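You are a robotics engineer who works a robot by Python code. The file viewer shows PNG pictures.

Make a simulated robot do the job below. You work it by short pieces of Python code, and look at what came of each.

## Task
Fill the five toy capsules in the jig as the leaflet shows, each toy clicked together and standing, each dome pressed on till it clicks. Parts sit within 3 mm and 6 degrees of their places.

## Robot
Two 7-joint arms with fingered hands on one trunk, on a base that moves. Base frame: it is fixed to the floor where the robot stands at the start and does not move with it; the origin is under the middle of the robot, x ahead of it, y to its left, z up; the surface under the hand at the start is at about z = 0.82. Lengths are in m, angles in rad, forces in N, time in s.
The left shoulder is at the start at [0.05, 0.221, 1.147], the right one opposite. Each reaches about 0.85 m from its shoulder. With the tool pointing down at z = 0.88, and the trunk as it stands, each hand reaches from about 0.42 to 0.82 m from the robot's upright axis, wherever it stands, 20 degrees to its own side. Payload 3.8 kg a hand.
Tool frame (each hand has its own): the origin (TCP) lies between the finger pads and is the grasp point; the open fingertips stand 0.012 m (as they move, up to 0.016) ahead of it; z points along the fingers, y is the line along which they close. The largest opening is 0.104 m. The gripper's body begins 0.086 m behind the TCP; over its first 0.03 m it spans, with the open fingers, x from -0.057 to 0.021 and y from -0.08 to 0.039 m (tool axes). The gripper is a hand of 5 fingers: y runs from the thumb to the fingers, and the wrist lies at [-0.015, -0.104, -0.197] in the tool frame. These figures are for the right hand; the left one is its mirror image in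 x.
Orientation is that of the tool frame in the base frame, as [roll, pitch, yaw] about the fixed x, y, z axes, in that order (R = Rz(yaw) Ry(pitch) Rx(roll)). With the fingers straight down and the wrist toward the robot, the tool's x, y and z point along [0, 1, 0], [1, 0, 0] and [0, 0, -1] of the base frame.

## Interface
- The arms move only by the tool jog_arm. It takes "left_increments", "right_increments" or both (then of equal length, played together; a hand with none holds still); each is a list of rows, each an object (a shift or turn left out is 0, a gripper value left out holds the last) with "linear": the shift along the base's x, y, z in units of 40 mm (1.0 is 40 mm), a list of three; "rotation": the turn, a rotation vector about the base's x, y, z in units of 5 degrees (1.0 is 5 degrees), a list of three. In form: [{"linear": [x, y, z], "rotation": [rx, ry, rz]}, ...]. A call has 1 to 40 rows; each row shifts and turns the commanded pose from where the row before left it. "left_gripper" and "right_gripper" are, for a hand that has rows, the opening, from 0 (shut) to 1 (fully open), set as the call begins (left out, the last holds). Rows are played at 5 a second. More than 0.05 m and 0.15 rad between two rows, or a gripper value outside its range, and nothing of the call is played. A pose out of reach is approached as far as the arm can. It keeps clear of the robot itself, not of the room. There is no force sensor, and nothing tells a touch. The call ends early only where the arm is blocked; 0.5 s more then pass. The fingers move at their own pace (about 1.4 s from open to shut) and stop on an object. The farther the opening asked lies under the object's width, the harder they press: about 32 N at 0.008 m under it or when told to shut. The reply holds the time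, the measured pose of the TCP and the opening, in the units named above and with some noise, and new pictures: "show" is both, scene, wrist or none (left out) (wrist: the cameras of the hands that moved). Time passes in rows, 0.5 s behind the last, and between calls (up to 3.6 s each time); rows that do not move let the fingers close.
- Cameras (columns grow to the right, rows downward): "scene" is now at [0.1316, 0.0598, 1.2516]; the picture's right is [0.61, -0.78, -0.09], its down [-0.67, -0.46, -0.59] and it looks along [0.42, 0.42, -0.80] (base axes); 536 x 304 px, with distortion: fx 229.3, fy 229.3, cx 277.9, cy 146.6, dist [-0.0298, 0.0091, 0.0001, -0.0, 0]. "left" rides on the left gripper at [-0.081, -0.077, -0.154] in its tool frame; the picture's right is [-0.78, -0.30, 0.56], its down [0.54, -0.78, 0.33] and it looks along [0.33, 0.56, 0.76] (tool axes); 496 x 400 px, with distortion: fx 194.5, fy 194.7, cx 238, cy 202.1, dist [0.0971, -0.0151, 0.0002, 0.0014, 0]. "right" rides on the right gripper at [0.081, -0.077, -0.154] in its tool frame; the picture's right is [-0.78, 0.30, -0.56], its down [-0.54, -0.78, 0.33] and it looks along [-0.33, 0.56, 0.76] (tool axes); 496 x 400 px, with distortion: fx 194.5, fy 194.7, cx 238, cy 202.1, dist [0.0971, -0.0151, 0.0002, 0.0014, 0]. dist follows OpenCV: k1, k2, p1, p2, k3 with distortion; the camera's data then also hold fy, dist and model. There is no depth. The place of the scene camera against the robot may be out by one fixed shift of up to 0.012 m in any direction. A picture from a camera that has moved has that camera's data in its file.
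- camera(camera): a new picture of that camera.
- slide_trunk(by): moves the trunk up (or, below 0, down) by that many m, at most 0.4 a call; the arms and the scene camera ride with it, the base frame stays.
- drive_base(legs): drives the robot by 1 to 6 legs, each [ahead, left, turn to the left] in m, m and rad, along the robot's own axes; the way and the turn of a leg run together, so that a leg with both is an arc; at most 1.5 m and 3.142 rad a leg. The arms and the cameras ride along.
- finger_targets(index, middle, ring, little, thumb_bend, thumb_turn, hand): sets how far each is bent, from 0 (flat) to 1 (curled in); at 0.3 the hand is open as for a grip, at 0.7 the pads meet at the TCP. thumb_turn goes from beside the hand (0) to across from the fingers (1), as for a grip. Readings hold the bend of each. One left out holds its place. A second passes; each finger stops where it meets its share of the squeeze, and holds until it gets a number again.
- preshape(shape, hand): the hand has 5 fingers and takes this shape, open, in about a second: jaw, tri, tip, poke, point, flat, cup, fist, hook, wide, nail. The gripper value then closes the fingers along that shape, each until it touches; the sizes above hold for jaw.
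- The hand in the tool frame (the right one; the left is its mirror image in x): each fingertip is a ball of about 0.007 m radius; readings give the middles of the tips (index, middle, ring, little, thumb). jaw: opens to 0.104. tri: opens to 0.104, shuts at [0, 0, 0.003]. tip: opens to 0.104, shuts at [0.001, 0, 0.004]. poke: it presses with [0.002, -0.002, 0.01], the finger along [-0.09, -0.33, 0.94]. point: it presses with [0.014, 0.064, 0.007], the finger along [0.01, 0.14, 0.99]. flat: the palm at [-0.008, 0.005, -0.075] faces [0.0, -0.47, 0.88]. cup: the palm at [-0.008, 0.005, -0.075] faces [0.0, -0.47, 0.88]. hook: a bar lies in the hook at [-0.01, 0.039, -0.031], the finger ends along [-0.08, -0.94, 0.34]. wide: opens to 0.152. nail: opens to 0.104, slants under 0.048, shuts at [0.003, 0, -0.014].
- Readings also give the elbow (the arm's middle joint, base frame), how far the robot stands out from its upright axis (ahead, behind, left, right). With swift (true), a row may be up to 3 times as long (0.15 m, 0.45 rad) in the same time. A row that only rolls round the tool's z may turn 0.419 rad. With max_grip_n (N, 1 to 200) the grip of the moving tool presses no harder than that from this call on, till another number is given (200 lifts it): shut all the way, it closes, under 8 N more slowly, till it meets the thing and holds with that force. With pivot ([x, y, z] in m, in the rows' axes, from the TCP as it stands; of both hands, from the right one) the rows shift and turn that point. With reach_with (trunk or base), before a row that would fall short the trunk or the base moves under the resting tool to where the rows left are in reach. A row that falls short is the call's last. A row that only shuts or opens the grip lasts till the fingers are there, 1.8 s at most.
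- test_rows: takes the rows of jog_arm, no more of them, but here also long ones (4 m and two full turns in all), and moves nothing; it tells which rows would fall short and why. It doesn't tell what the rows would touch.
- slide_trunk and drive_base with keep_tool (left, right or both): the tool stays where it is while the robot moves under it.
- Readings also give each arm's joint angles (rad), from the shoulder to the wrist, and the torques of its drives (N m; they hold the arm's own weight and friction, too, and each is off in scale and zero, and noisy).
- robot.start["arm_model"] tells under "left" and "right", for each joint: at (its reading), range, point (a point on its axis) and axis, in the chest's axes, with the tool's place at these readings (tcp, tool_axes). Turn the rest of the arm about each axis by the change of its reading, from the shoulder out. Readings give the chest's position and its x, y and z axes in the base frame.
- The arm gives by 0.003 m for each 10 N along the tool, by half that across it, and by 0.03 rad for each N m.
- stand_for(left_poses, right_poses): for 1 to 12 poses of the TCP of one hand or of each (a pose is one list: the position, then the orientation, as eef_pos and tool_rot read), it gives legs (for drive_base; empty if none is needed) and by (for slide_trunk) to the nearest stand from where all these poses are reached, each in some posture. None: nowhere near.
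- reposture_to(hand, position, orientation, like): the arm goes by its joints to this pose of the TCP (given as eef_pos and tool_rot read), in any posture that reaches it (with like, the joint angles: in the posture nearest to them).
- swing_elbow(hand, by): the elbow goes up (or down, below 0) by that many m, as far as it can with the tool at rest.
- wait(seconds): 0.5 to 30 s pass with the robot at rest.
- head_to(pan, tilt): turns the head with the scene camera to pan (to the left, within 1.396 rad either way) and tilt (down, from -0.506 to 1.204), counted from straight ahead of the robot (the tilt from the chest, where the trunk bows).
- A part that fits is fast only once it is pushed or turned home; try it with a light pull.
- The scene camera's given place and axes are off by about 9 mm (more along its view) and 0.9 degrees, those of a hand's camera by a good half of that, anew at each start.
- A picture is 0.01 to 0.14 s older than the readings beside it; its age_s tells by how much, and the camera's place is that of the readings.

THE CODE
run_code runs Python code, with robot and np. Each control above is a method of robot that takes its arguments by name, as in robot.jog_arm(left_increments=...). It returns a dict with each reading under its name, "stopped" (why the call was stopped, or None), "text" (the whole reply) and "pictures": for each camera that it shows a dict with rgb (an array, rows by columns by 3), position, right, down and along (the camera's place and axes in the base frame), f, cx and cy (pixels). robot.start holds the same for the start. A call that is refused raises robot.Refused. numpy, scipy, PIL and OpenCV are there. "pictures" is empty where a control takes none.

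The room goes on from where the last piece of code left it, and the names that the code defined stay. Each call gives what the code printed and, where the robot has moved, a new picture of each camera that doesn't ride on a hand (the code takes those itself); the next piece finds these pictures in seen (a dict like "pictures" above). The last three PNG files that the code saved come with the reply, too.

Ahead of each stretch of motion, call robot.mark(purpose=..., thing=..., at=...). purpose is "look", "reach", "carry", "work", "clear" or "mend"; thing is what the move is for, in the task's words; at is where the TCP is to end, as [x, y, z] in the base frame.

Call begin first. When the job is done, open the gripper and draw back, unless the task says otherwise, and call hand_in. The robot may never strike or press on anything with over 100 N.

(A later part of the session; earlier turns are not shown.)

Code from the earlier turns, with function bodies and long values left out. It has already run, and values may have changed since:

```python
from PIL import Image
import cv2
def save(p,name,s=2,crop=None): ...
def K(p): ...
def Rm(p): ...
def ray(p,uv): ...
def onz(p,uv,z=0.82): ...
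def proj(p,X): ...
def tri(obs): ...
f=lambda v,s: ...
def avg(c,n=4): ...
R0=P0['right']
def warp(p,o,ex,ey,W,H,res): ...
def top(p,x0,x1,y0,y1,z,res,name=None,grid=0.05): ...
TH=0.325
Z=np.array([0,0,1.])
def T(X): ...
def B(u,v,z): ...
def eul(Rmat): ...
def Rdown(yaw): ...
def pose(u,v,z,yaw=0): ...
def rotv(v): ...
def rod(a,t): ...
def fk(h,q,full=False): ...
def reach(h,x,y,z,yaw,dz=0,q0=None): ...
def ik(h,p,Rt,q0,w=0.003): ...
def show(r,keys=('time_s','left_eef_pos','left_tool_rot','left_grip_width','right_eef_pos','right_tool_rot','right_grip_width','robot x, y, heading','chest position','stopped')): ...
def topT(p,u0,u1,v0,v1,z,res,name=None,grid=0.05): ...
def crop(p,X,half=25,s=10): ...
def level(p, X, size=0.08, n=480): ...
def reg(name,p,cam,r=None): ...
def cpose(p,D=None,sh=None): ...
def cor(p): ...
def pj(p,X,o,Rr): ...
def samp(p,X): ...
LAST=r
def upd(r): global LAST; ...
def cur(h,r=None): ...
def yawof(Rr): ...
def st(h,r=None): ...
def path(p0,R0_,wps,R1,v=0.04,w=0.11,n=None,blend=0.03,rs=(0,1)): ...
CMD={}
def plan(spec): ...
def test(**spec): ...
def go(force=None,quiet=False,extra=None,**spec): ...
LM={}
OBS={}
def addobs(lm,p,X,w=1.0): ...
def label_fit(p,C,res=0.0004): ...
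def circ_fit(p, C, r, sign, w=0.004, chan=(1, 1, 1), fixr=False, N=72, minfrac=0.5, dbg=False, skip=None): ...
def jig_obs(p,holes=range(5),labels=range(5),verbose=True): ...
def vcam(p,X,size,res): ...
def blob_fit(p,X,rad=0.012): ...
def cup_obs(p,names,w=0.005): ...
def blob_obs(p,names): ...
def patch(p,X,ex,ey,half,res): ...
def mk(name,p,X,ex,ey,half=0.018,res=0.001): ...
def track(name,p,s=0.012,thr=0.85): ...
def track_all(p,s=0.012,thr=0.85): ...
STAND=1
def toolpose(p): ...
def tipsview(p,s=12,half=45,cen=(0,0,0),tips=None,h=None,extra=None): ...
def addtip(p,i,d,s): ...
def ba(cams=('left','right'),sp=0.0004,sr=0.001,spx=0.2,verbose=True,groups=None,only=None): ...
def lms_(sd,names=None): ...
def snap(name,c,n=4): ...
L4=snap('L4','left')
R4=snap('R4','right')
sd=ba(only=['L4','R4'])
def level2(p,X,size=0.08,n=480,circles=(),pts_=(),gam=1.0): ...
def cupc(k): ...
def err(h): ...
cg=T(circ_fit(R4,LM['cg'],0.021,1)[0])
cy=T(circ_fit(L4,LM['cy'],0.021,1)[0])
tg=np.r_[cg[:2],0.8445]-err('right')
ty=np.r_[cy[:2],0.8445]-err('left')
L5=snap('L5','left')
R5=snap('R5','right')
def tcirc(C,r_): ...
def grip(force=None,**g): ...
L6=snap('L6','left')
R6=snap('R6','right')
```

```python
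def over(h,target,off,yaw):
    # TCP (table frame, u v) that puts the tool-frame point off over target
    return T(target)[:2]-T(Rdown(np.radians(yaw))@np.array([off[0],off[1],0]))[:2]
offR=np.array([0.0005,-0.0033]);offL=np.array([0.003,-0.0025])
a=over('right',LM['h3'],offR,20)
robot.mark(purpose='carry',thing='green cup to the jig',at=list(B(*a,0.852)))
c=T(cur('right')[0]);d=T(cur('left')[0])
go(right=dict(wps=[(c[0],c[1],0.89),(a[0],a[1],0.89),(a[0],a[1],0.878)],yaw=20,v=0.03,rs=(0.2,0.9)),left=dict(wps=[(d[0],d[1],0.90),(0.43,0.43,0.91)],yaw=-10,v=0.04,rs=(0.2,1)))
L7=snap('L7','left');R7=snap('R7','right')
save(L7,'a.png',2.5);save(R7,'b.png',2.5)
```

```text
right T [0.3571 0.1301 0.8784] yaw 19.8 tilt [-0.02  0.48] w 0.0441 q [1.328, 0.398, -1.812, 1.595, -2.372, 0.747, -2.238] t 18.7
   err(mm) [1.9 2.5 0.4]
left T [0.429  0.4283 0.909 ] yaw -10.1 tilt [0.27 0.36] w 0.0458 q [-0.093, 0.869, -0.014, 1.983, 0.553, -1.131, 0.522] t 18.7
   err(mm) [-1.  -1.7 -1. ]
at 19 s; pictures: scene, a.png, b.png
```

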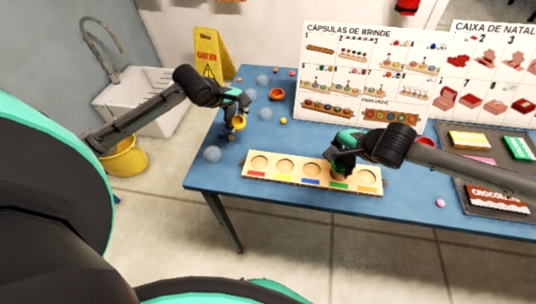

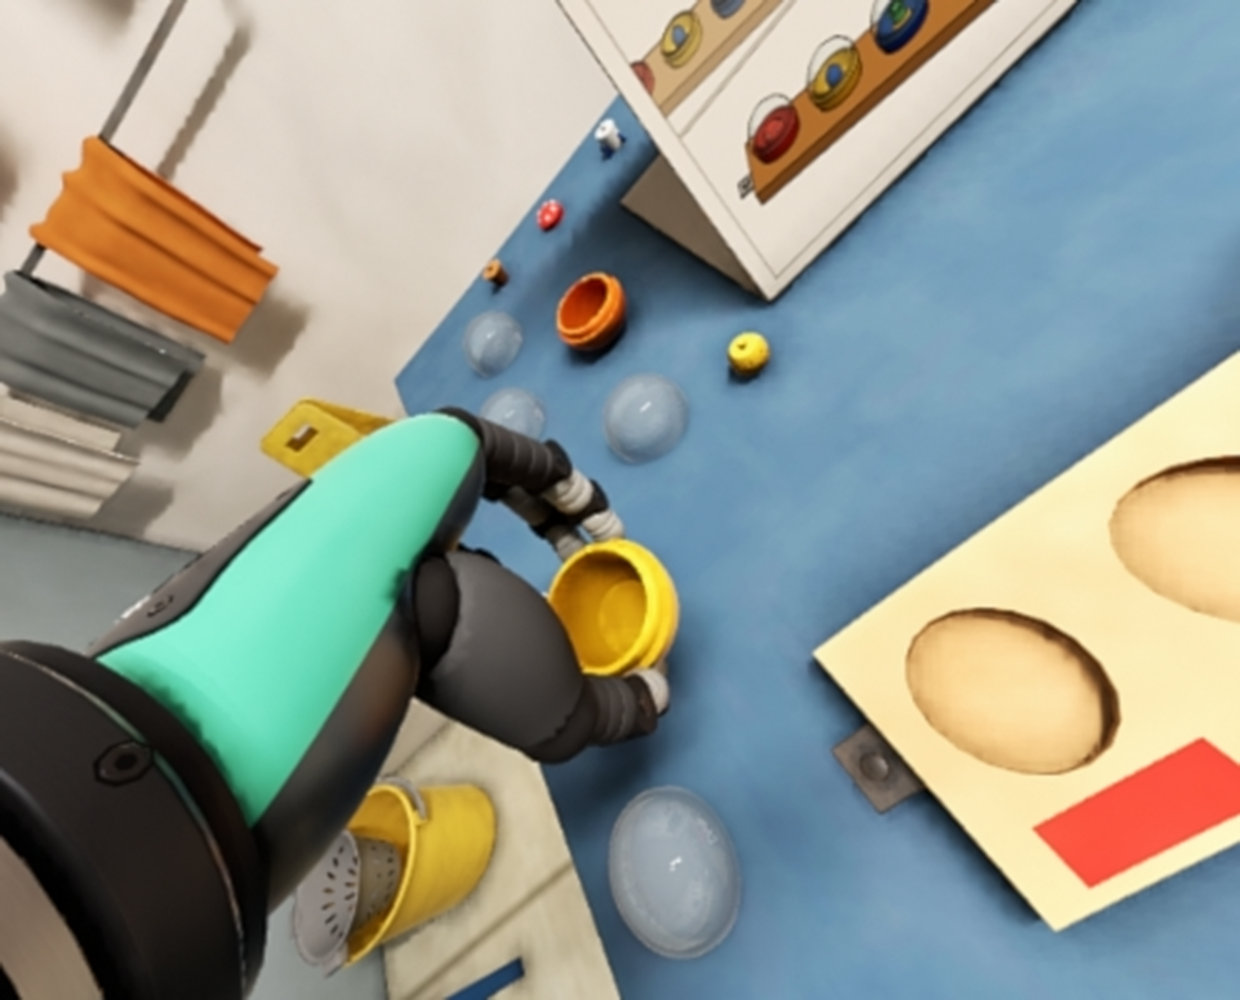

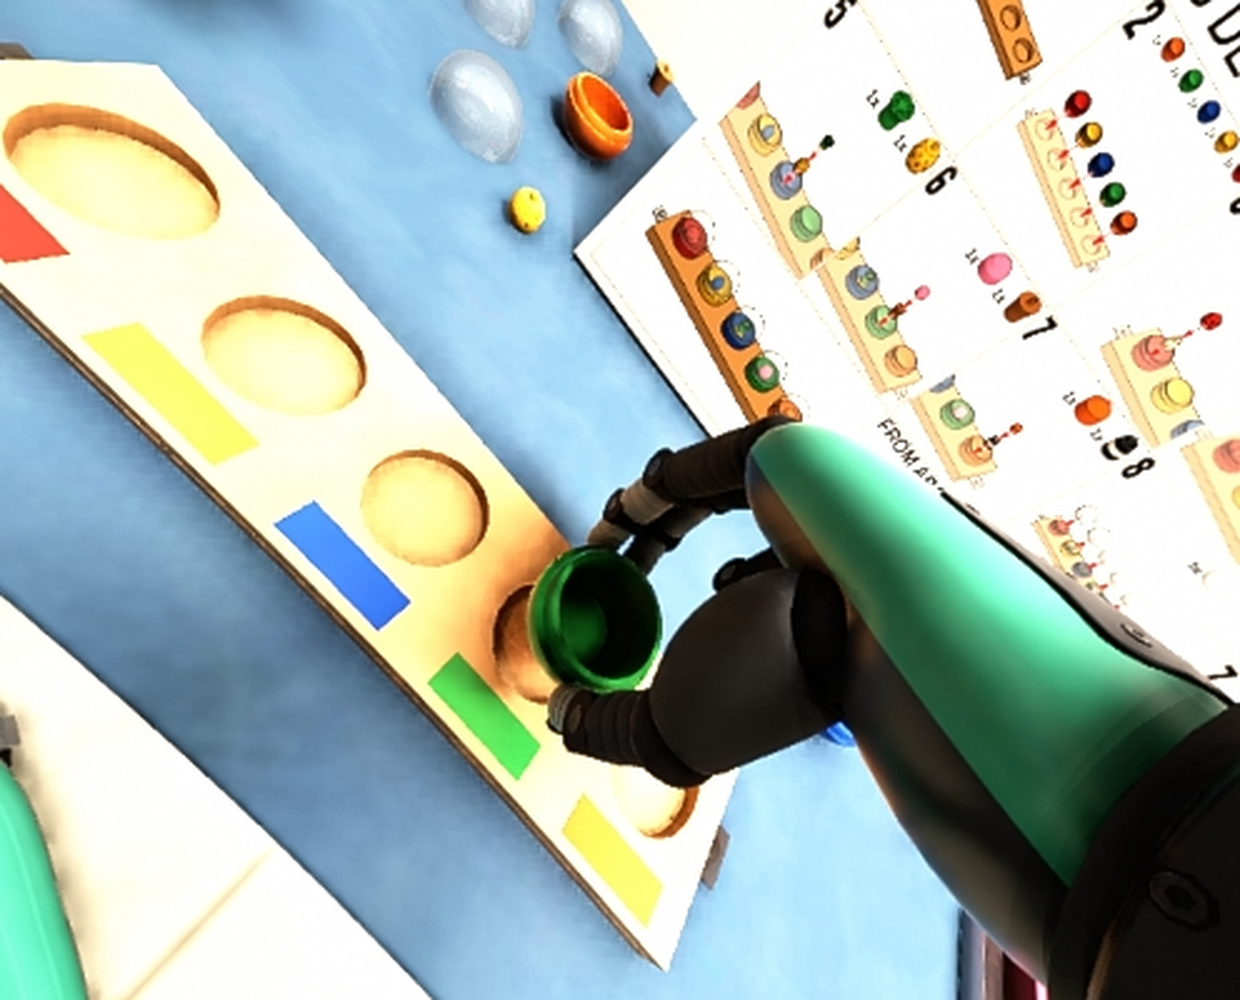

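```python
print(LAST['left_fingertips'],LAST['right_fingertips'])
Image.fromarray(np.vstack([np.hstack([tipsview(L6,6,50),tipsview(L7,6,50)]),np.hstack([tipsview(R6,6,50),tipsview(R7,6,50)])])).save('a.png')
jig_obs(L7);cup_obs(L7,['co']);blob_obs(L7,['pine','cap']);track_all(L7,0.005)
jig_obs(R7,holes=[0,1,2]);cup_obs(R7,['co']);blob_obs(R7,['pine']);track_all(R7,0.005)
sd=ba(only=['L4','R4','L7','R7']);lms_(sd)
```

```text
[[-0.0079, 0.0272, 0.004], [0.0091, 0.0295, 0.0034], [0.0248, -0.004, -0.0655], [0.0368, -0.0063, -0.0702], [0.0003, -0.0348, 0.0036]] [[0.0087, 0.0266, 0.0043], [-0.0098, 0.026, 0.0042], [-0.0252, -0.0036, -0.0661], [-0.0368, -0.0046, -0.071], [-0.0003, -0.036, 0.0039]]
L7 h0 [-0.5 -1.4] r25.2
L7 co [-4.  -1.1] r20.4
L7 pine [-1.2 -1.1 -0.7] r9.7 | cap [-1.5 -1.1 -2.8] r10.5
L7 1 marks
R7 l1 [2.6 0.4] [14.8 49.7] | l2 [3. 1.] [14.5 49.2] | l3 [-0.  -1.7] [15.1 50. ] | l4 [3.9 2.6] [14.8 49.7] | h1 [-0.5 -1.4] r25.2 | h2 [-0.5 -1.4] r25.2
R7 co [-2.4 -1.9] r20.7
R7 pine [-0.7 -0.9 -1.6] r10.7
R7 10 marks
left mount mm/mrad [-3.3 -1.3  3.1  2.5  1.4 11.5] +- [0.6 0.6 0.8 1.6 1.5 1.3]
right mount mm/mrad [-3.5 -3.4  5.7  1.6 -0.3 -4.8] +- [0.5 0.5 0.9 1.3 1.4 1.2]
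tips [[0.1, -0.6], [0.5, -0.6], [0.4, 1.5], [-0.1, -0.8], [-0.6, -0.4], [-2.0, 2.1]]
stand 0 [-1.4 -1.5  0.2  0.   0.1 -0.2]
L4 3 rms 0.16 [-0.4  0.  -0.4 -0.2  0.9 -0. ] []
L7 5 rms 0.15 [ 0.1  0.5  0.6  0.7 -1.3  0.3] []
R4 15 rms 0.10 [ 0.3 -0.3 -0.1  0.6 -0.3 -2.1] []
R7 17 rms 0.11 [-0.   0.6 -0.1  1.1  0.2 -0.1] []
cap [0.8225 0.3223 0.825 ] [2.1 0.8 1.8]
cb [ 0.4699 -0.031   0.848 ] [0.8 0.6 0.9]
cg [0.4518 0.1328 0.8481] [0.6 0.5 1. ]
co [0.6594 0.3566 0.848 ] [0.7 0.5 0.9]
cr [ 0.4992 -0.1314  0.848 ] [0.9 0.8 1. ]
cy [0.5658 0.486  0.848 ] [0.6 0.6 1. ]
h0 [0.3505 0.3508 0.8372] [0.5 0.5 1. ]
h1 [0.3511 0.276  0.8371] [0.5 0.5 1. ]
h2 [0.3518 0.2009 0.8372] [0.6 0.5 1. ]
h3 [0.3524 0.126  0.8372] [0.6 0.5 1. ]
l2 [0.3133 0.2007 0.8372] [0.6 0.5 1. ]
l3 [0.314  0.1258 0.8372] [0.6 0.5 1. ]
l4 [0.3145 0.0507 0.8372] [0.7 0.6 1. ]
nose [0.4387 0.5018 0.8243] [0.6 0.7 1.7]
otop [0.7444 0.5294 0.8244] [1.3 1.6 1.8]
pine [0.5341 0.3111 0.8313] [0.6 0.5 1. ]
stem [0.433  0.4625 0.8288] [0.6 0.6 1.7]
at 19 s; pictures: a.png
```

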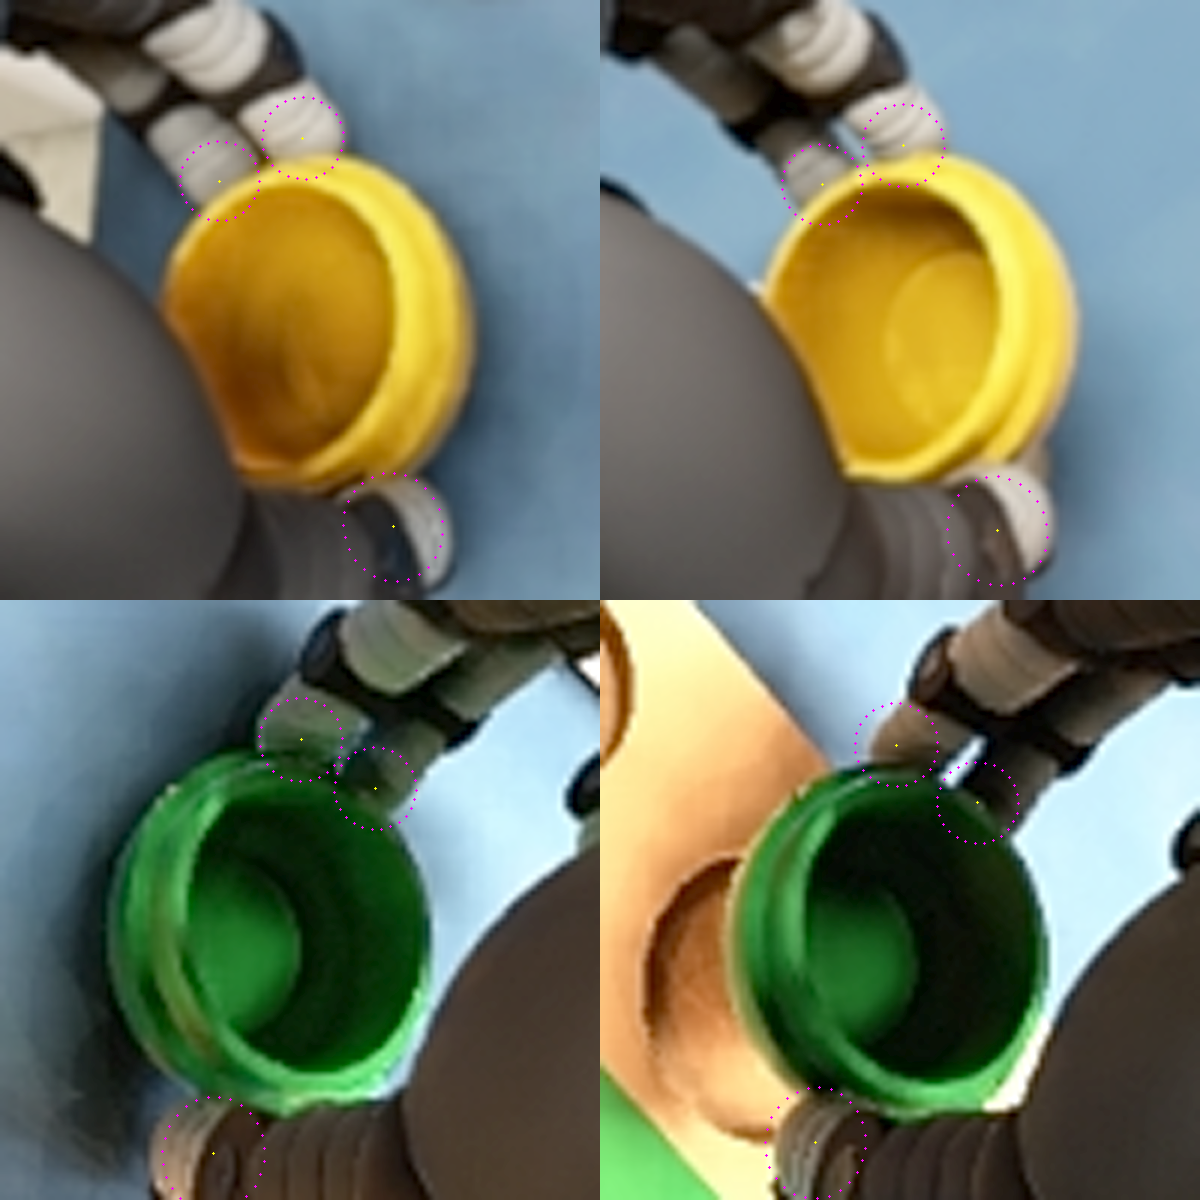

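```python
def held_cup(p,off,z=-0.0065):
    t,Rr=toolpose(p);x=circ_fit(p,t+Rr@np.array([off[0],off[1],z]),0.021,1,minfrac=0.35)
    o=Rr.T@(x[0]-t);print(p['name'],'cup in tool',o,x[1:]);return o
offR=held_cup(R7,offR);offL=held_cup(L7,offL)
x=circ_fit(R7,LM['h2'],0.025,1);dh=x[0]-LM['h2'];print(dh)
a=over('right',LM['h3']+dh,offR,19.8)-err('right')[:2]
go(right=dict(wps=[(a[0],a[1],0.868),(a[0],a[1],0.853)],v=0.012))
R8=snap('R8','right');held_cup(R8,offR)
Image.fromarray(np.hstack([tipsview(R8,6,60),level2(snap('S8','scene'),B(0.36,0.14,0.87),0.15,720)])).save('a.png')
print(LAST['right_joint torques'])
```

```text
R7 cup in tool [-0.0021 -0.0034 -0.0065] (np.float64(0.022386273515216933), np.float64(0.0003453362004949924), np.float64(0.6527777777777778))
L7 cup in tool [ 0.0021 -0.0024 -0.0065] (np.float64(0.021202524964390925), np.float64(0.00019532641324244732), np.float64(0.736111111111111))
[ 0.     -0.0008  0.    ]
right T [0.3543 0.1268 0.8536] yaw 19.8 tilt [-0.02  0.48] w 0.0441 q [1.281, 0.386, -1.826, 1.552, -2.421, 0.709, -2.224] t 19.8
   err(mm) [1.6 0.9 0.6]
R8 cup in tool [ 0.0016 -0.0031 -0.0065] (np.float64(0.02208209539682827), np.float64(0.0003575529181029462), np.float64(0.7083333333333334))
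[13.35, 0.04, 6.1, 2.24, -0.59, -0.34, 0.11]
at 20 s; pictures: scene, a.png
```

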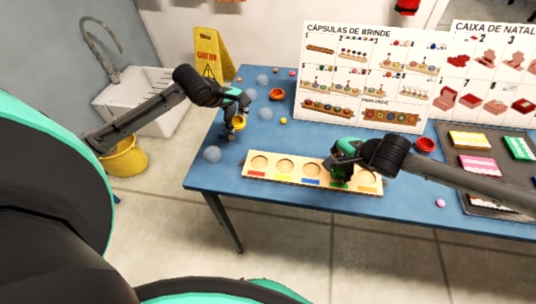

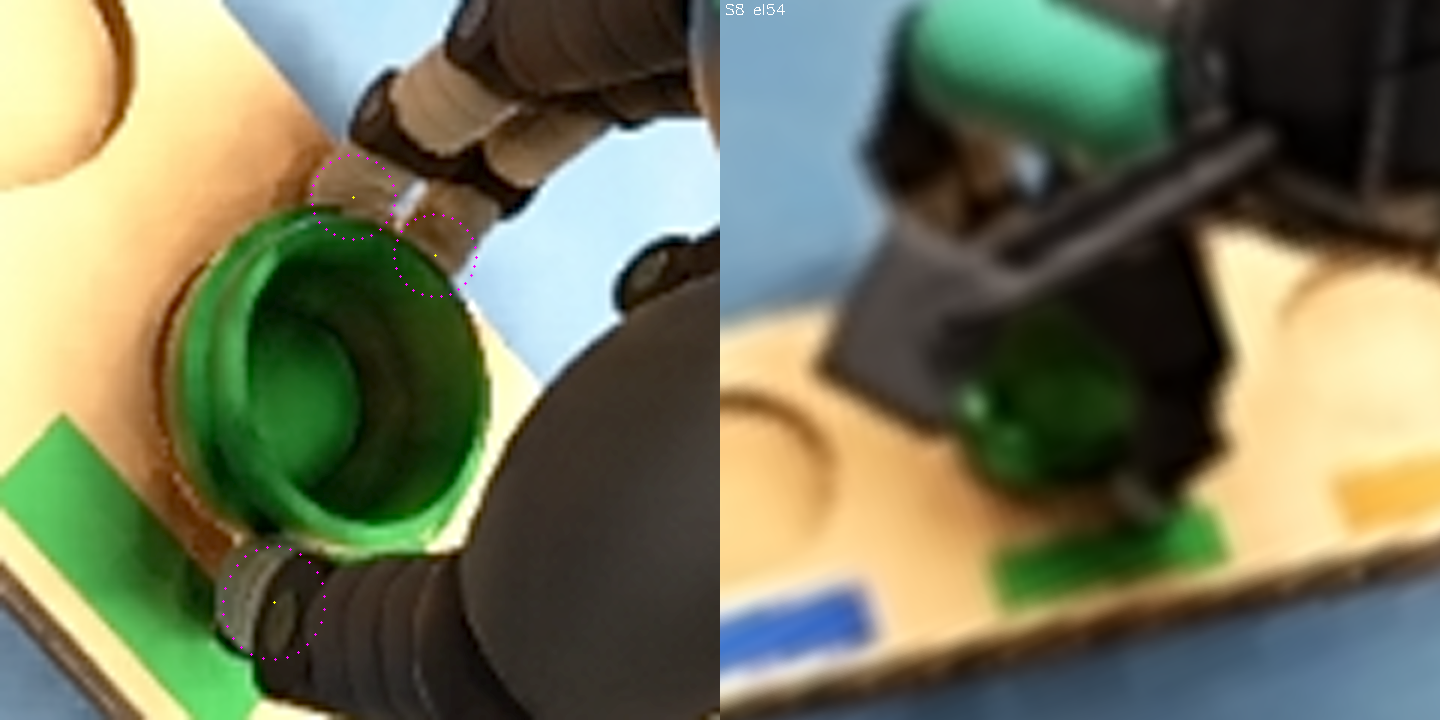

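```python
def cmdT(h): return T(CMD[h][0])
go(right=dict(wps=[cmdT('right')+[0,0,-0.002]]))
R9=snap('R9','right');held_cup(R9,offR)
robot.mark(purpose='clear',thing='green cup',at=list(CMD['right'][0]+0.04*Z))
grip(right=0.68)
R10=snap('R10','right');held_cup(R10,offR)
def lipz(p,i,zs=(0.852,0.855,0.858,0.861)):
    for z in zs:
        x=circ_fit(p,np.r_[LM['h%d'%i][:2],z],0.021,1,minfrac=0.35)
        if x: print(z,(T(x[0]-LM['h%d'%i])[:2]*1000).round(1),np.array(x[1:]))
lipz(R10,3)
Image.fromarray(np.hstack([tipsview(R9,6,60),tipsview(R10,6,60)])).save('a.png')
```

```text
right T [0.3539 0.1266 0.8516] yaw 19.8 tilt [0.02 0.37] w 0.0441 q [1.278, 0.386, -1.827, 1.548, -2.423, 0.707, -2.222] t 20.3
   err(mm) [1.1 0.8 0.6]
R9 cup in tool [ 0.0011 -0.0032 -0.0065] (np.float64(0.022057124760634223), np.float64(0.00036146480352175584), np.float64(0.736111111111111))
right T [0.3538 0.1269 0.8518] yaw 19.8 tilt [-0.02  0.48] w 0.0721 q [1.279, 0.386, -1.827, 1.548, -2.423, 0.707, -2.222] t 21.9
   tips [[0.0078, 0.0429, 0.0034], [-0.009, 0.0423, 0.0041], [0.0007, -0.0442, 0.0025]]
R10 cup in tool [ 0.0018 -0.0038 -0.0065] (np.float64(0.021764612683967184), np.float64(0.00035793082757793024), np.float64(0.638888888888889))
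0.852 [ 1.4 -1.2] [0.0227 0.0004 0.625 ]
0.855 [-0.6 -0. ] [0.0223 0.0004 0.625 ]
0.858 [-2.5  1.1] [0.0218 0.0003 0.625 ]
0.861 [-4.5  2.2] [0.0213 0.0004 0.6528]
at 22 s; pictures: scene, a.png
```

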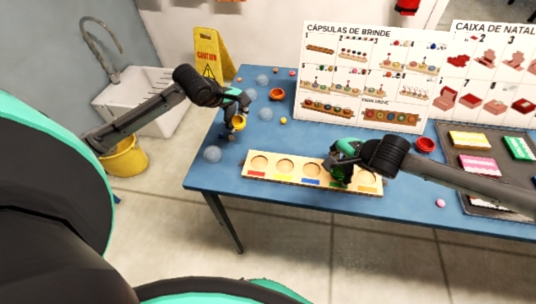

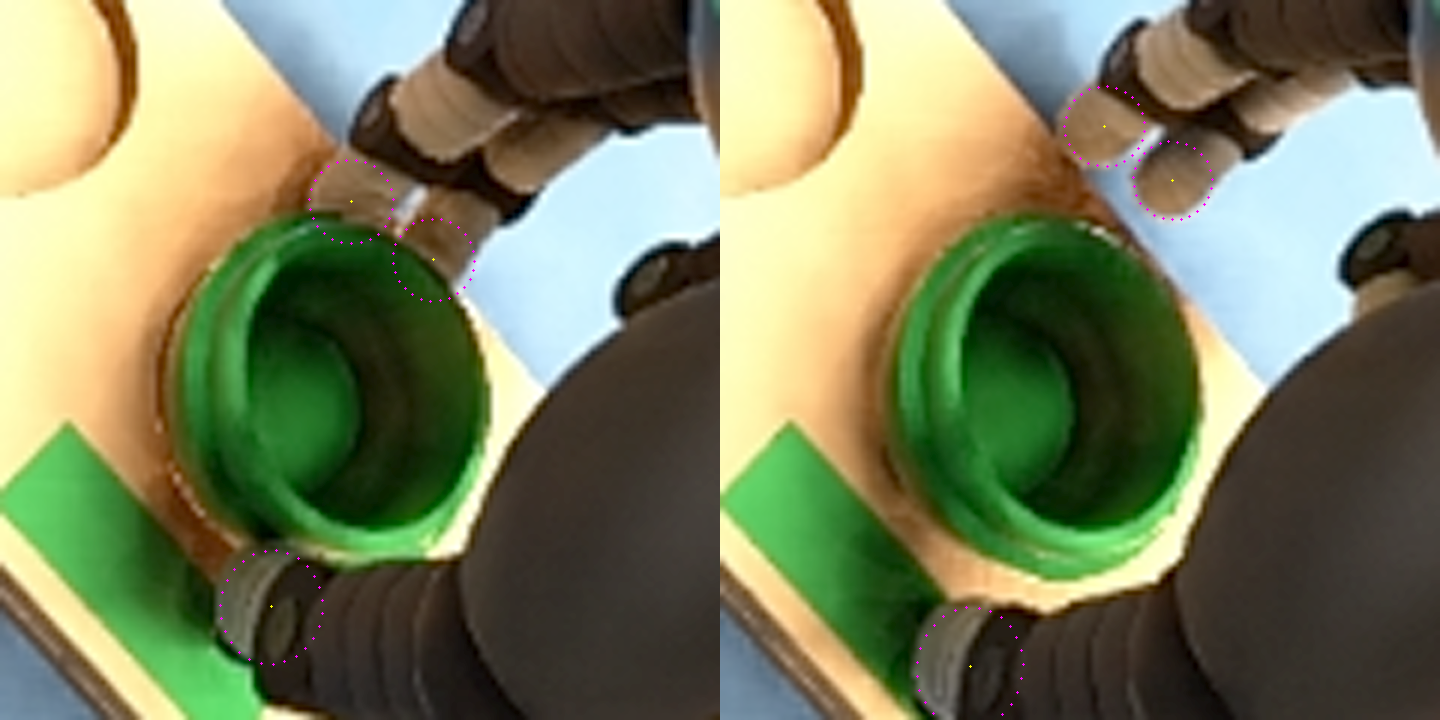

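```python
a=over('left',LM['h1'],offL,-25);b=T(LM['cb']);c=cmdT('right')
robot.mark(purpose='carry',thing='yellow cup to the jig',at=list(B(*a,0.852)))
go(right=dict(wps=[(c[0],c[1],0.895),(b[0],b[1],0.895),(b[0],b[1],0.878)],yaw=0,grip=0.72,rs=(0.15,0.9)),left=dict(wps=[(a[0],a[1],0.895),(a[0],a[1],0.876)],yaw=-25))
L11=snap('L11','left');R11=snap('R11','right')
offL=held_cup(L11,offL)
jig_obs(L11,holes=[0,2]);cup_obs(R11,['cb']);jig_obs(R11,holes=[4]);track_all(L11,0.005);track_all(R11,0.005);blob_obs(L11,['pine'])
save(L11,'a.png',2);save(R11,'b.png',2)
```

```text
right T [ 0.4712 -0.031   0.8783] yaw -0.2 tilt [0.03 0.17] w 0.076 q [1.337, 0.332, -1.747, 1.023, -2.059, 0.648, -2.482] t 24.1
   err(mm) [ 1.3 -0.   0.3]
left T [0.3528 0.2718 0.8751] yaw -25.2 tilt [0.06 0.04] w 0.0458 q [0.044, 0.675, -0.41, 2.089, 0.298, -1.189, 0.553] t 24.1
   err(mm) [ 0.3 -1.3 -0.9]
L11 cup in tool [-0.0001 -0.0028 -0.0065] (np.float64(0.021319072065486395), np.float64(0.00021038096653696123), np.float64(0.736111111111111))
L11 l0 [ 3.2 -2.9] [11.7 48.7] | l2 [-1.5 -2.1] [14.8 49.6] | l3 [-1.6 -2.1] [15.1 50.1] | h2 [-1.8 -1.9] r25.2
R11 cb [ 1.4 -0.9] r21.5
R11 
L11 8 marks
R11 7 marks
L11
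at 24 s; pictures: scene, a.png, b.png
```

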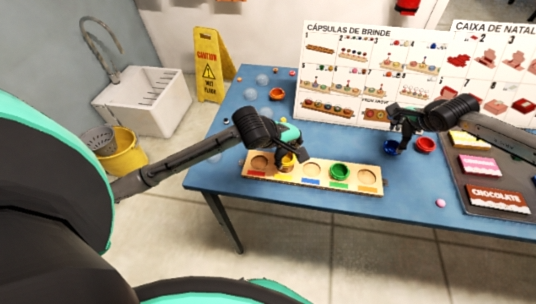

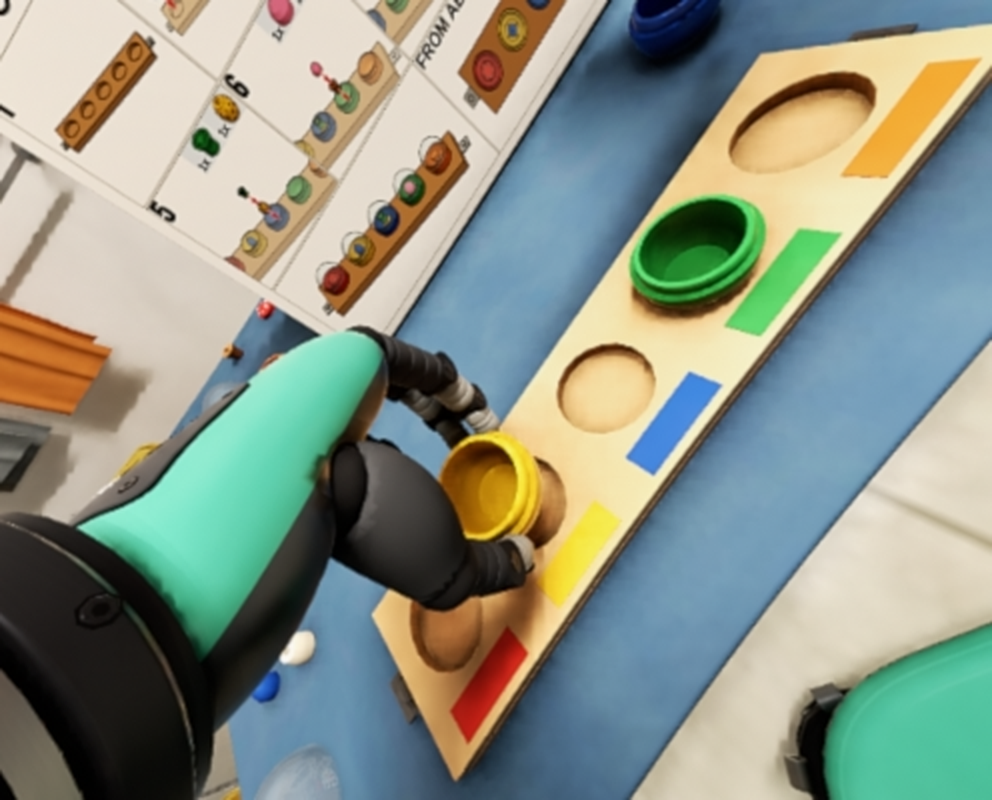

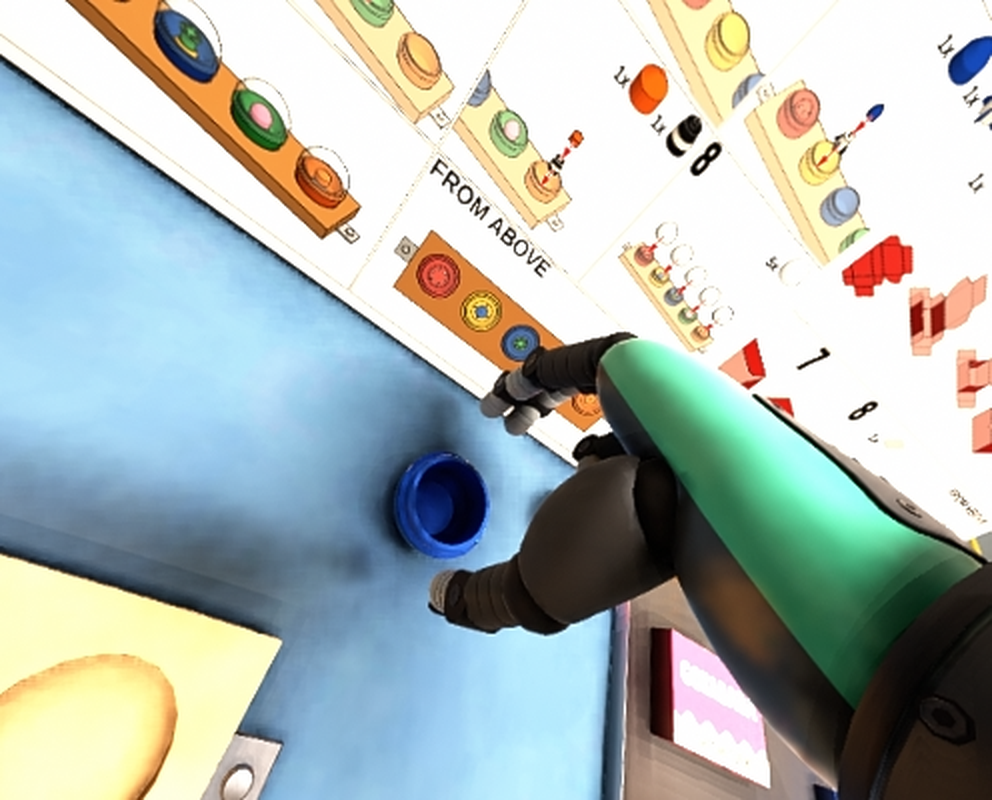

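```python
OBS.pop(('l0','L11'))
a=over('left',LM['h1']+B(-0.0017,-0.002,0),[0.0008,-0.0028],-25.2)-err('left')[:2]
b=T(circ_fit(R11,LM['cb'],0.021,1)[0])[:2]-err('right')[:2]+[0.0005,0]
go(left=dict(wps=[(a[0],a[1],0.865),(a[0],a[1],0.852)],v=0.012),right=dict(wps=[(b[0],b[1],0.865),(b[0],b[1],0.8435)],v=0.015))
L12=snap('L12','left');held_cup(L12,offL)
grip(7,left=0.68,right=0)
L13=snap('L13','left');R13=snap('R13','right');lipz(L13,1);offR=held_cup(R13,[0,-0.002])
Image.fromarray(np.hstack([tipsview(L12,5,50),tipsview(L13,5,50),tipsview(R13,5,50)])).save('a.png')
test(left=dict(wps=[(0.36,0.28,0.91),(0.48,0.36,0.92),(0.659,0.357,0.91),(0.659,0.357,0.843)],yaw=-10))
```

```text
left T [0.3502 0.2716 0.8516] yaw -25.2 tilt [0.06 0.04] w 0.0455 q [0.019, 0.663, -0.426, 2.04, 0.265, -1.122, 0.553] t 25.5
   err(mm) [-1.1 -1.8 -0.4]
right T [ 0.4731 -0.0318  0.8431] yaw -0.2 tilt [0.15 0.06] w 0.076 q [1.276, 0.278, -1.758, 0.913, -2.059, 0.579, -2.512] t 25.5
   err(mm) [ 2.5  0.  -0.4]
L12 cup in tool [ 0.0017 -0.0024 -0.0065] (np.float64(0.021081992978918447), np.float64(0.0001680386017067558), np.float64(0.7083333333333334))
left T [0.3502 0.2717 0.8518] yaw -25.1 tilt [0.06 0.04] w 0.0727 q [0.019, 0.663, -0.426, 2.04, 0.265, -1.124, 0.553] t 27.2
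   tips [[-0.0089, 0.0416, 0.0048], [0.0076, 0.0423, 0.0043], [-0.0005, -0.0429, 0.003]]
right T [ 0.4732 -0.0318  0.8434] yaw -0.2 tilt [0.15 0.06] w 0.0476 q [1.276, 0.278, -1.758, 0.913, -2.061, 0.579, -2.512] t 27.2
   tips [[0.0094, 0.03, 0.0031], [-0.0091, 0.0286, 0.0035], [0.0003, -0.0348, 0.0025]]
0.852 [ 1.3 -0.5] [0.0219 0.0001 0.7639]
0.855 [-0.7 -1.3] [0.0214 0.0001 0.7639]
0.858 [-2.7 -2.2] [0.021  0.0001 0.7639]
0.861 [-4.7 -3. ] [0.0206 0.0001 0.7639]
R13 cup in tool [ 0.0019 -0.0034 -0.0065] (np.float64(0.022147083568168757), np.float64(0.00034869434060225753), np.float64(0.6666666666666667))
14 rows: ['left hand would fall short: row 14 (row 14: the arm is stretched; short by 0.011 m and 0.0 rad; the last pose is in reach with the trunk moved by -0.1 m; with reach_with the robot looks for a place from which the rows are in reach)']
at 27 s; pictures: scene, a.png
```

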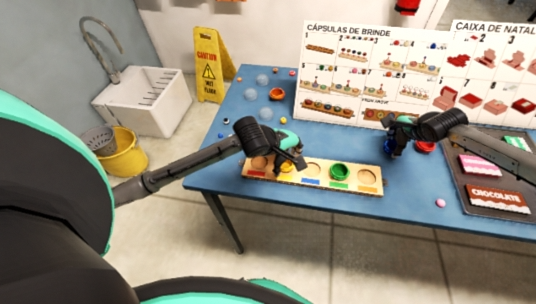

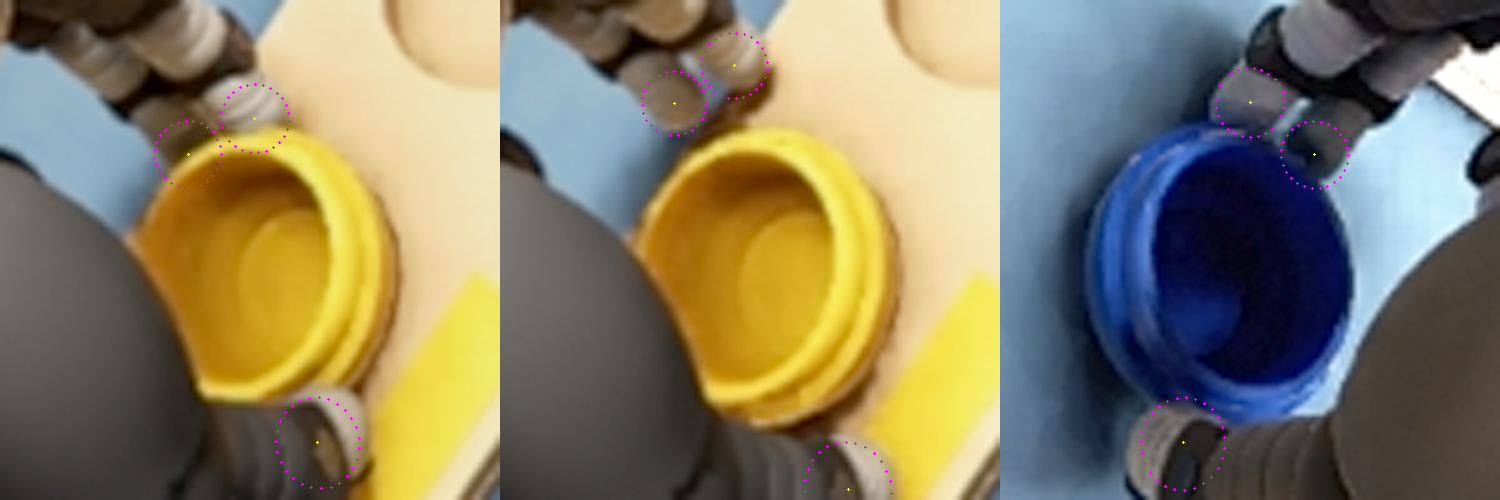

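```python
a=over('right',LM['h2'],[0.001,-0.003],20);c=cmdT('right');d=cmdT('left')
robot.mark(purpose='carry',thing='blue cup to the jig',at=list(B(*a,0.852)))
go(right=dict(wps=[(c[0],c[1],0.895),(a[0]+0.02,a[1]-0.03,0.902),(a[0],a[1],0.895),(a[0],a[1],0.877)],yaw=20,rs=(0.15,0.9)),left=dict(wps=[(d[0],d[1],0.905),(0.45,0.37,0.92),(0.60,0.36,0.91)],yaw=10,grip=0.72,rs=(0.15,0.9)))
L14=snap('L14','left');R14=snap('R14','right')
offR=held_cup(R14,offR);jig_obs(R14,holes=[0]);cup_obs(L14,['co']);track_all(L14,0.005);track_all(R14,0.005);blob_obs(L14,['pine','cap','otop'])
save(L14,'a.png',2);save(R14,'b.png',2)
```

```text
right T [0.3554 0.2028 0.877 ] yaw 19.7 tilt [-0.03  0.17] w 0.0467 q [1.311, 0.202, -1.815, 1.517, -2.421, 0.833, -2.121] t 30.0
   err(mm) [0.4 1.9 0. ]
left T [0.5992 0.3585 0.9103] yaw 10.1 tilt [-0.02 -0.06] w 0.0763 q [0.698, 0.445, -0.342, 1.183, 0.18, -1.213, 0.661] t 30.0
   err(mm) [-0.8 -1.5  0.3]
R14 cup in tool [-0.0001 -0.0017 -0.0065] (np.float64(0.021612564861688426), np.float64(0.0002338280183539694), np.float64(0.5972222222222222))
R14 l0 [2.5 1.2] [14.6 49.5] | l1 [3.5 1.3] [15.9 49.8] | l2 [ 0. -0.] [15.  50.1] | l3 [-0.2 -0.5] [14.8 50. ] | h0 [0.3 0.6] r25.3
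L14 co [-0.  -0.8] r21.2
L14 2 marks
R14 7 marks
L14 pine [ 0.3 -0.8 -0.2] r10.2 | cap [-0.1 -0.3 -0.1] r11.4
at 30 s; pictures: scene, a.png, b.png
```

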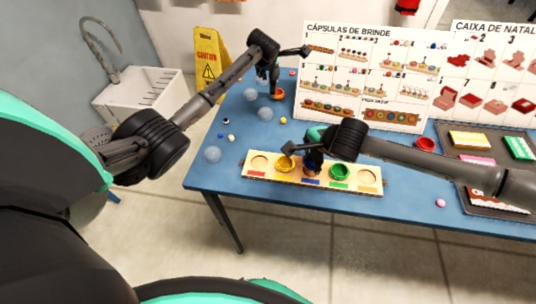

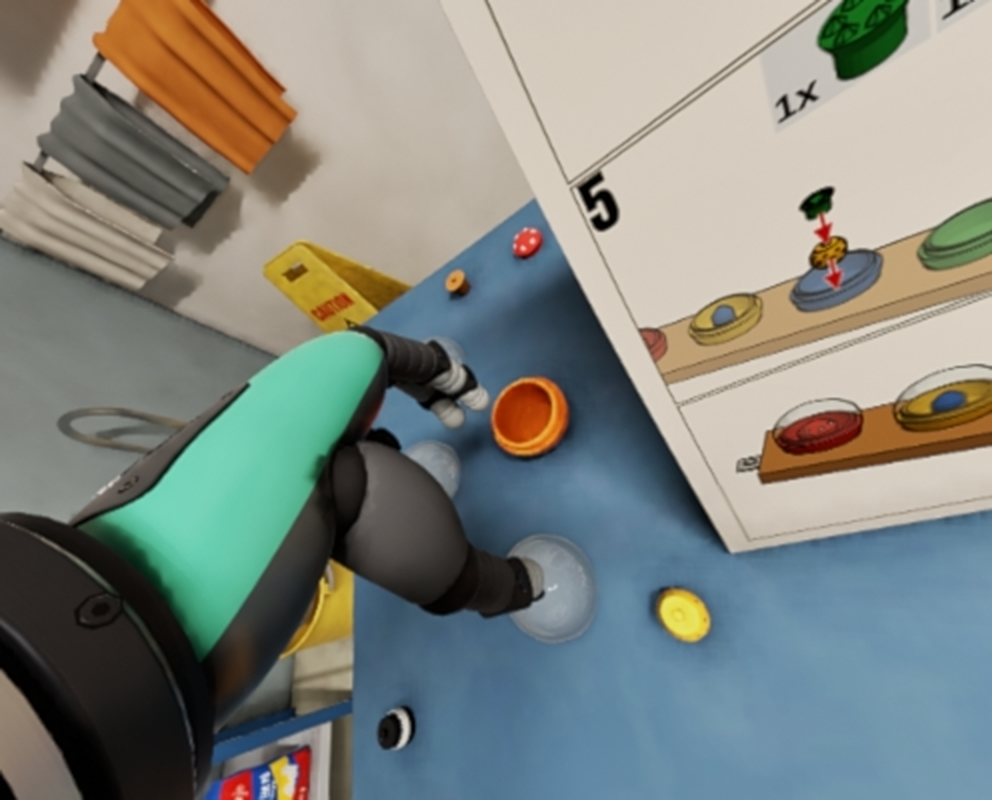

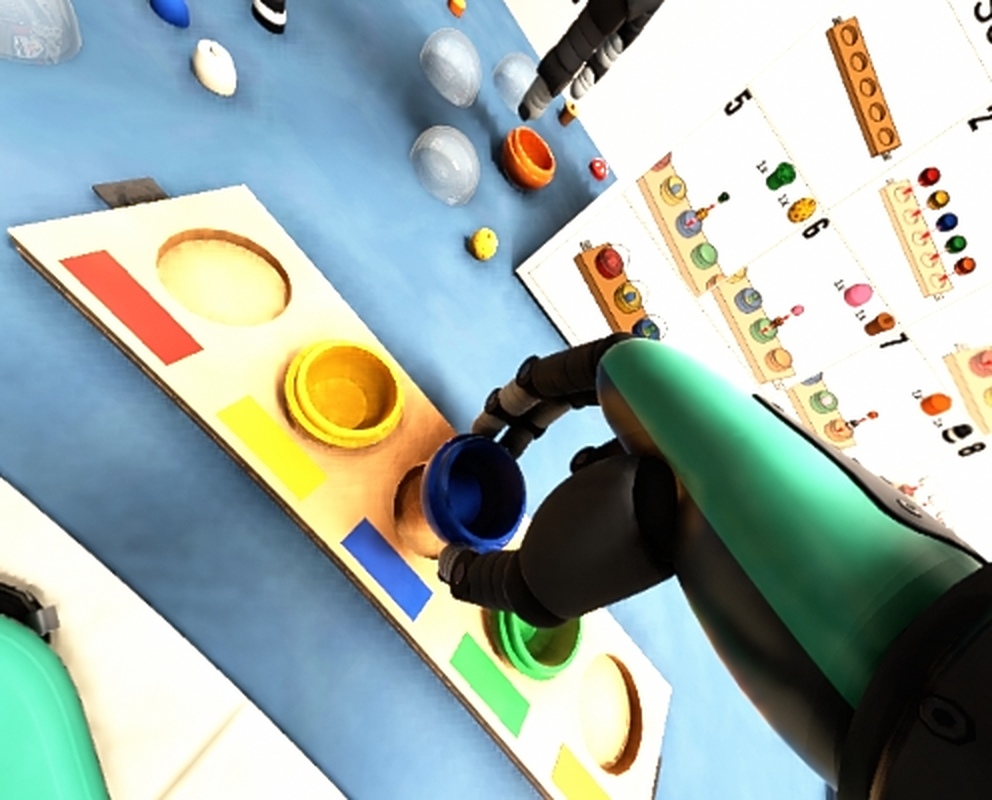

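```python
OBS.pop(('l1','R14'))
a=over('right',LM['h2'],[0.001,-0.0022],19.8)-err('right')[:2]
go(right=dict(wps=[(a[0],a[1],0.866),(a[0],a[1],0.8512)],v=0.012))
robot.mark(purpose='clear',thing='blue cup',at=list(CMD['right'][0]+0.04*Z))
grip(right=0.68)
R15=snap('R15','right');lipz(R15,2)
Image.fromarray(tipsview(R15,6,60)).save('a.png')
c=cmdT('right')
robot.mark(purpose='reach',thing='red cup',at=list(LM['cr']))
go(right=dict(wps=[(c[0],c[1],0.905),(0.44,-0.125,0.905)],yaw=-30,grip=0.68,rs=(0.15,1)))
R16=snap('R16','right');save(R16,'b.png',2);cup_obs(R16,['cr']);track_all(R16,0.005)
topT(R0,0.4,0.62,-0.24,0.0,0.825,0.0004,'c.png',0.02)
```

```text
right T [0.3554 0.1995 0.8517] yaw 19.7 tilt [-0.06  0.28] w 0.0467 q [1.269, 0.19, -1.836, 1.466, -2.464, 0.789, -2.11] t 31.2
   err(mm) [1.6 0.7 0.5]
right T [0.354  0.1995 0.8502] yaw 19.7 tilt [-0.06  0.28] w 0.0706 q [1.267, 0.19, -1.838, 1.464, -2.464, 0.789, -2.11] t 32.7
   tips [[0.0091, 0.0414, 0.0042], [-0.0093, 0.0414, 0.0043], [0.0, -0.0423, 0.0032]]
0.852 [ 3.9 -3.8] [0.023  0.0003 0.7083]
0.855 [ 1.9 -2.5] [0.0225 0.0003 0.6944]
0.858 [-0.1 -1.5] [0.022  0.0003 0.6944]
0.861 [-2.1 -0.4] [0.0216 0.0003 0.6944]
right T [ 0.4409 -0.1251  0.9043] yaw -30.3 tilt [-0.03  0.35] w 0.0706 q [1.349, 0.508, -1.682, 1.204, -2.328, 0.951, -1.922] t 35.7
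   err(mm) [ 0.9 -0.1 -0.7]
R16 cr [ 0.8 -1.3] r21.2
R16 2 marks
at 36 s; pictures: scene, a.png, b.png, c.png
```

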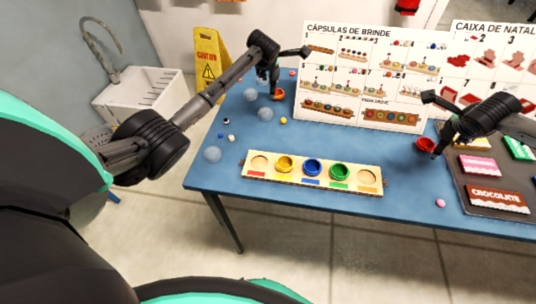

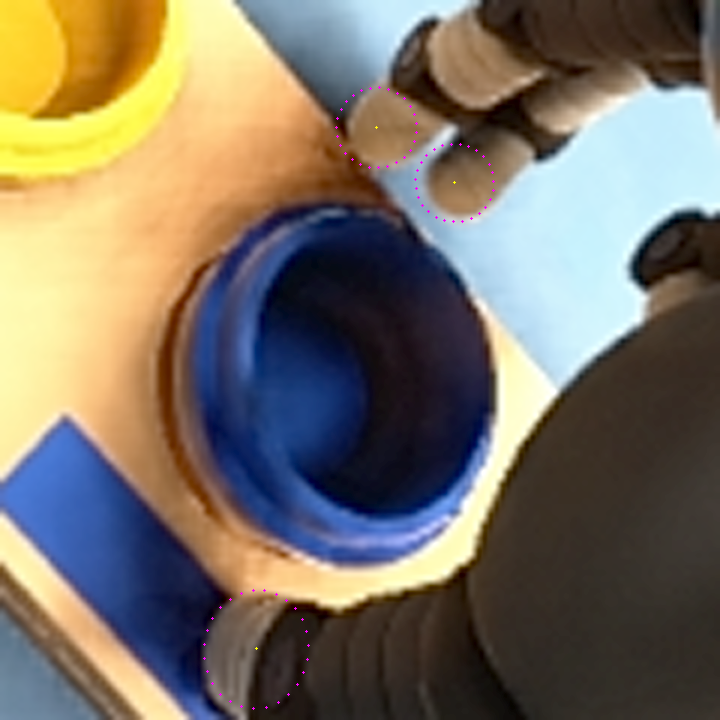

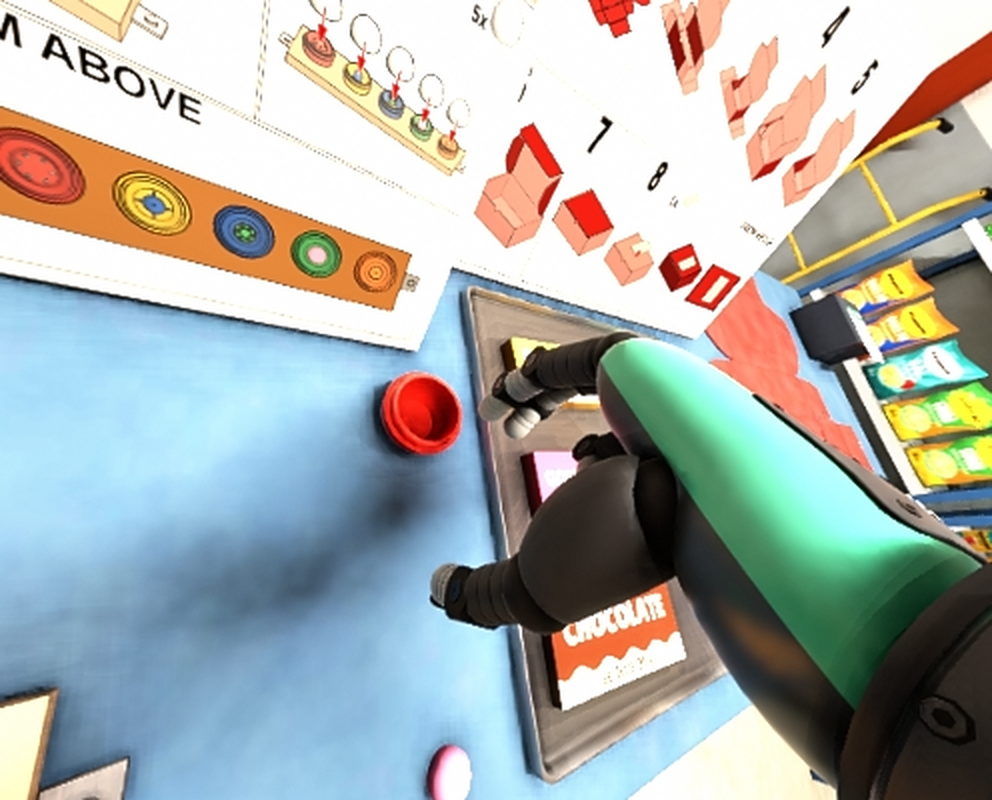

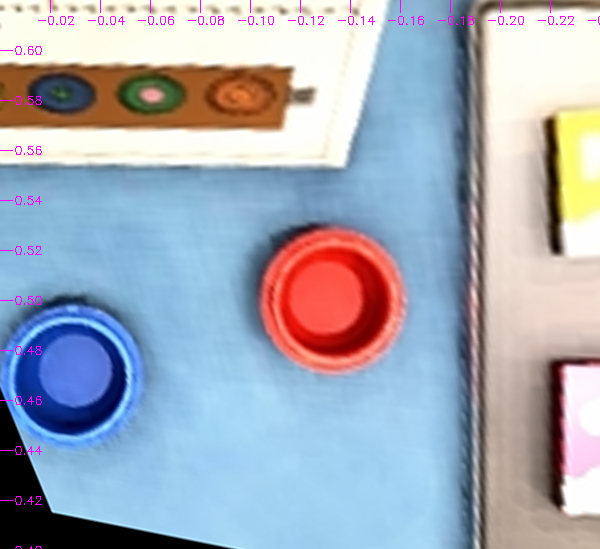

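```python
sd=ba(verbose=False)
def drive(legs,**kw):
    global STAND
    r=upd(robot.drive_base(legs=legs,**kw));CMD.clear();STAND+=1;x=r['robot x, y, heading']
    print('base T',T([x[0],x[1],0]),'heading %.1f'%np.degrees(x[2]-TH),r['stands out']);st('left');st('right');return r
robot.mark(purpose='reach',thing='orange cup and red cup',at=list(LM['co']))
drive([[0.052,0.018,0]])
go(right=dict(wps=[(0.4995,-0.1325,0.878)],yaw=-30),left=dict(wps=[(0.6595,0.356,0.878)],yaw=-10))
L17=snap('L17','left');R17=snap('R17','right');cup_obs(L17,['co']);cup_obs(R17,['cr']);track_all(L17,0.006);track_all(R17,0.006);blob_obs(L17,['pine','cap'])
save(L17,'a.png',2);save(R17,'b.png',2)
```

```text
left mount mm/mrad [-3.8 -0.9  2.8  2.7  2.5 10.2] +- [0.5 0.4 0.7 1.2 1.1 0.9]
right mount mm/mrad [-3.5 -2.6  5.3  2.4  0.1 -5.8] +- [0.4 0.4 0.7 1.  1.1 0.9]
stand 0 [-0.9 -2.   0.5  0.1 -0.1 -0.1]
base T [-0.0574  0.2279  0.    ] heading -18.7 [0.708, 0.38, 0.418, 0.408]
left T [0.6566 0.3577 0.9081] yaw 10.1 tilt [-0.04  0.05] w 0.0763 q [0.696, 0.443, -0.342, 1.182, 0.178, -1.21, 0.661] t 37.2
right T [ 0.4975 -0.1233  0.9038] yaw -30.2 tilt [0.07 0.29] w 0.0706 q [1.351, 0.51, -1.684, 1.208, -2.332, 0.949, -1.918] t 37.2
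right T [ 0.4977 -0.1324  0.8787] yaw -30.2 tilt [0.14 0.31] w 0.0706 q [1.309, 0.48, -1.695, 1.124, -2.342, 0.885, -1.932] t 38.9
   err(mm) [-1.8  0.1  0.7]
left T [0.6571 0.3578 0.8787] yaw -10.2 tilt [-0.12  0.2 ] w 0.0763 q [0.686, 0.487, -0.349, 1.082, 0.449, -1.002, 0.234] t 38.9
   err(mm) [-2.4  1.8  0.7]
L17 co [ 0.3 -0.6] r21.3
R17 
L17 0 marks
R17 2 marks
L17 cap [-0.2 -0.2 -0.3] r11.2
at 39 s; pictures: scene, a.png, b.png
```

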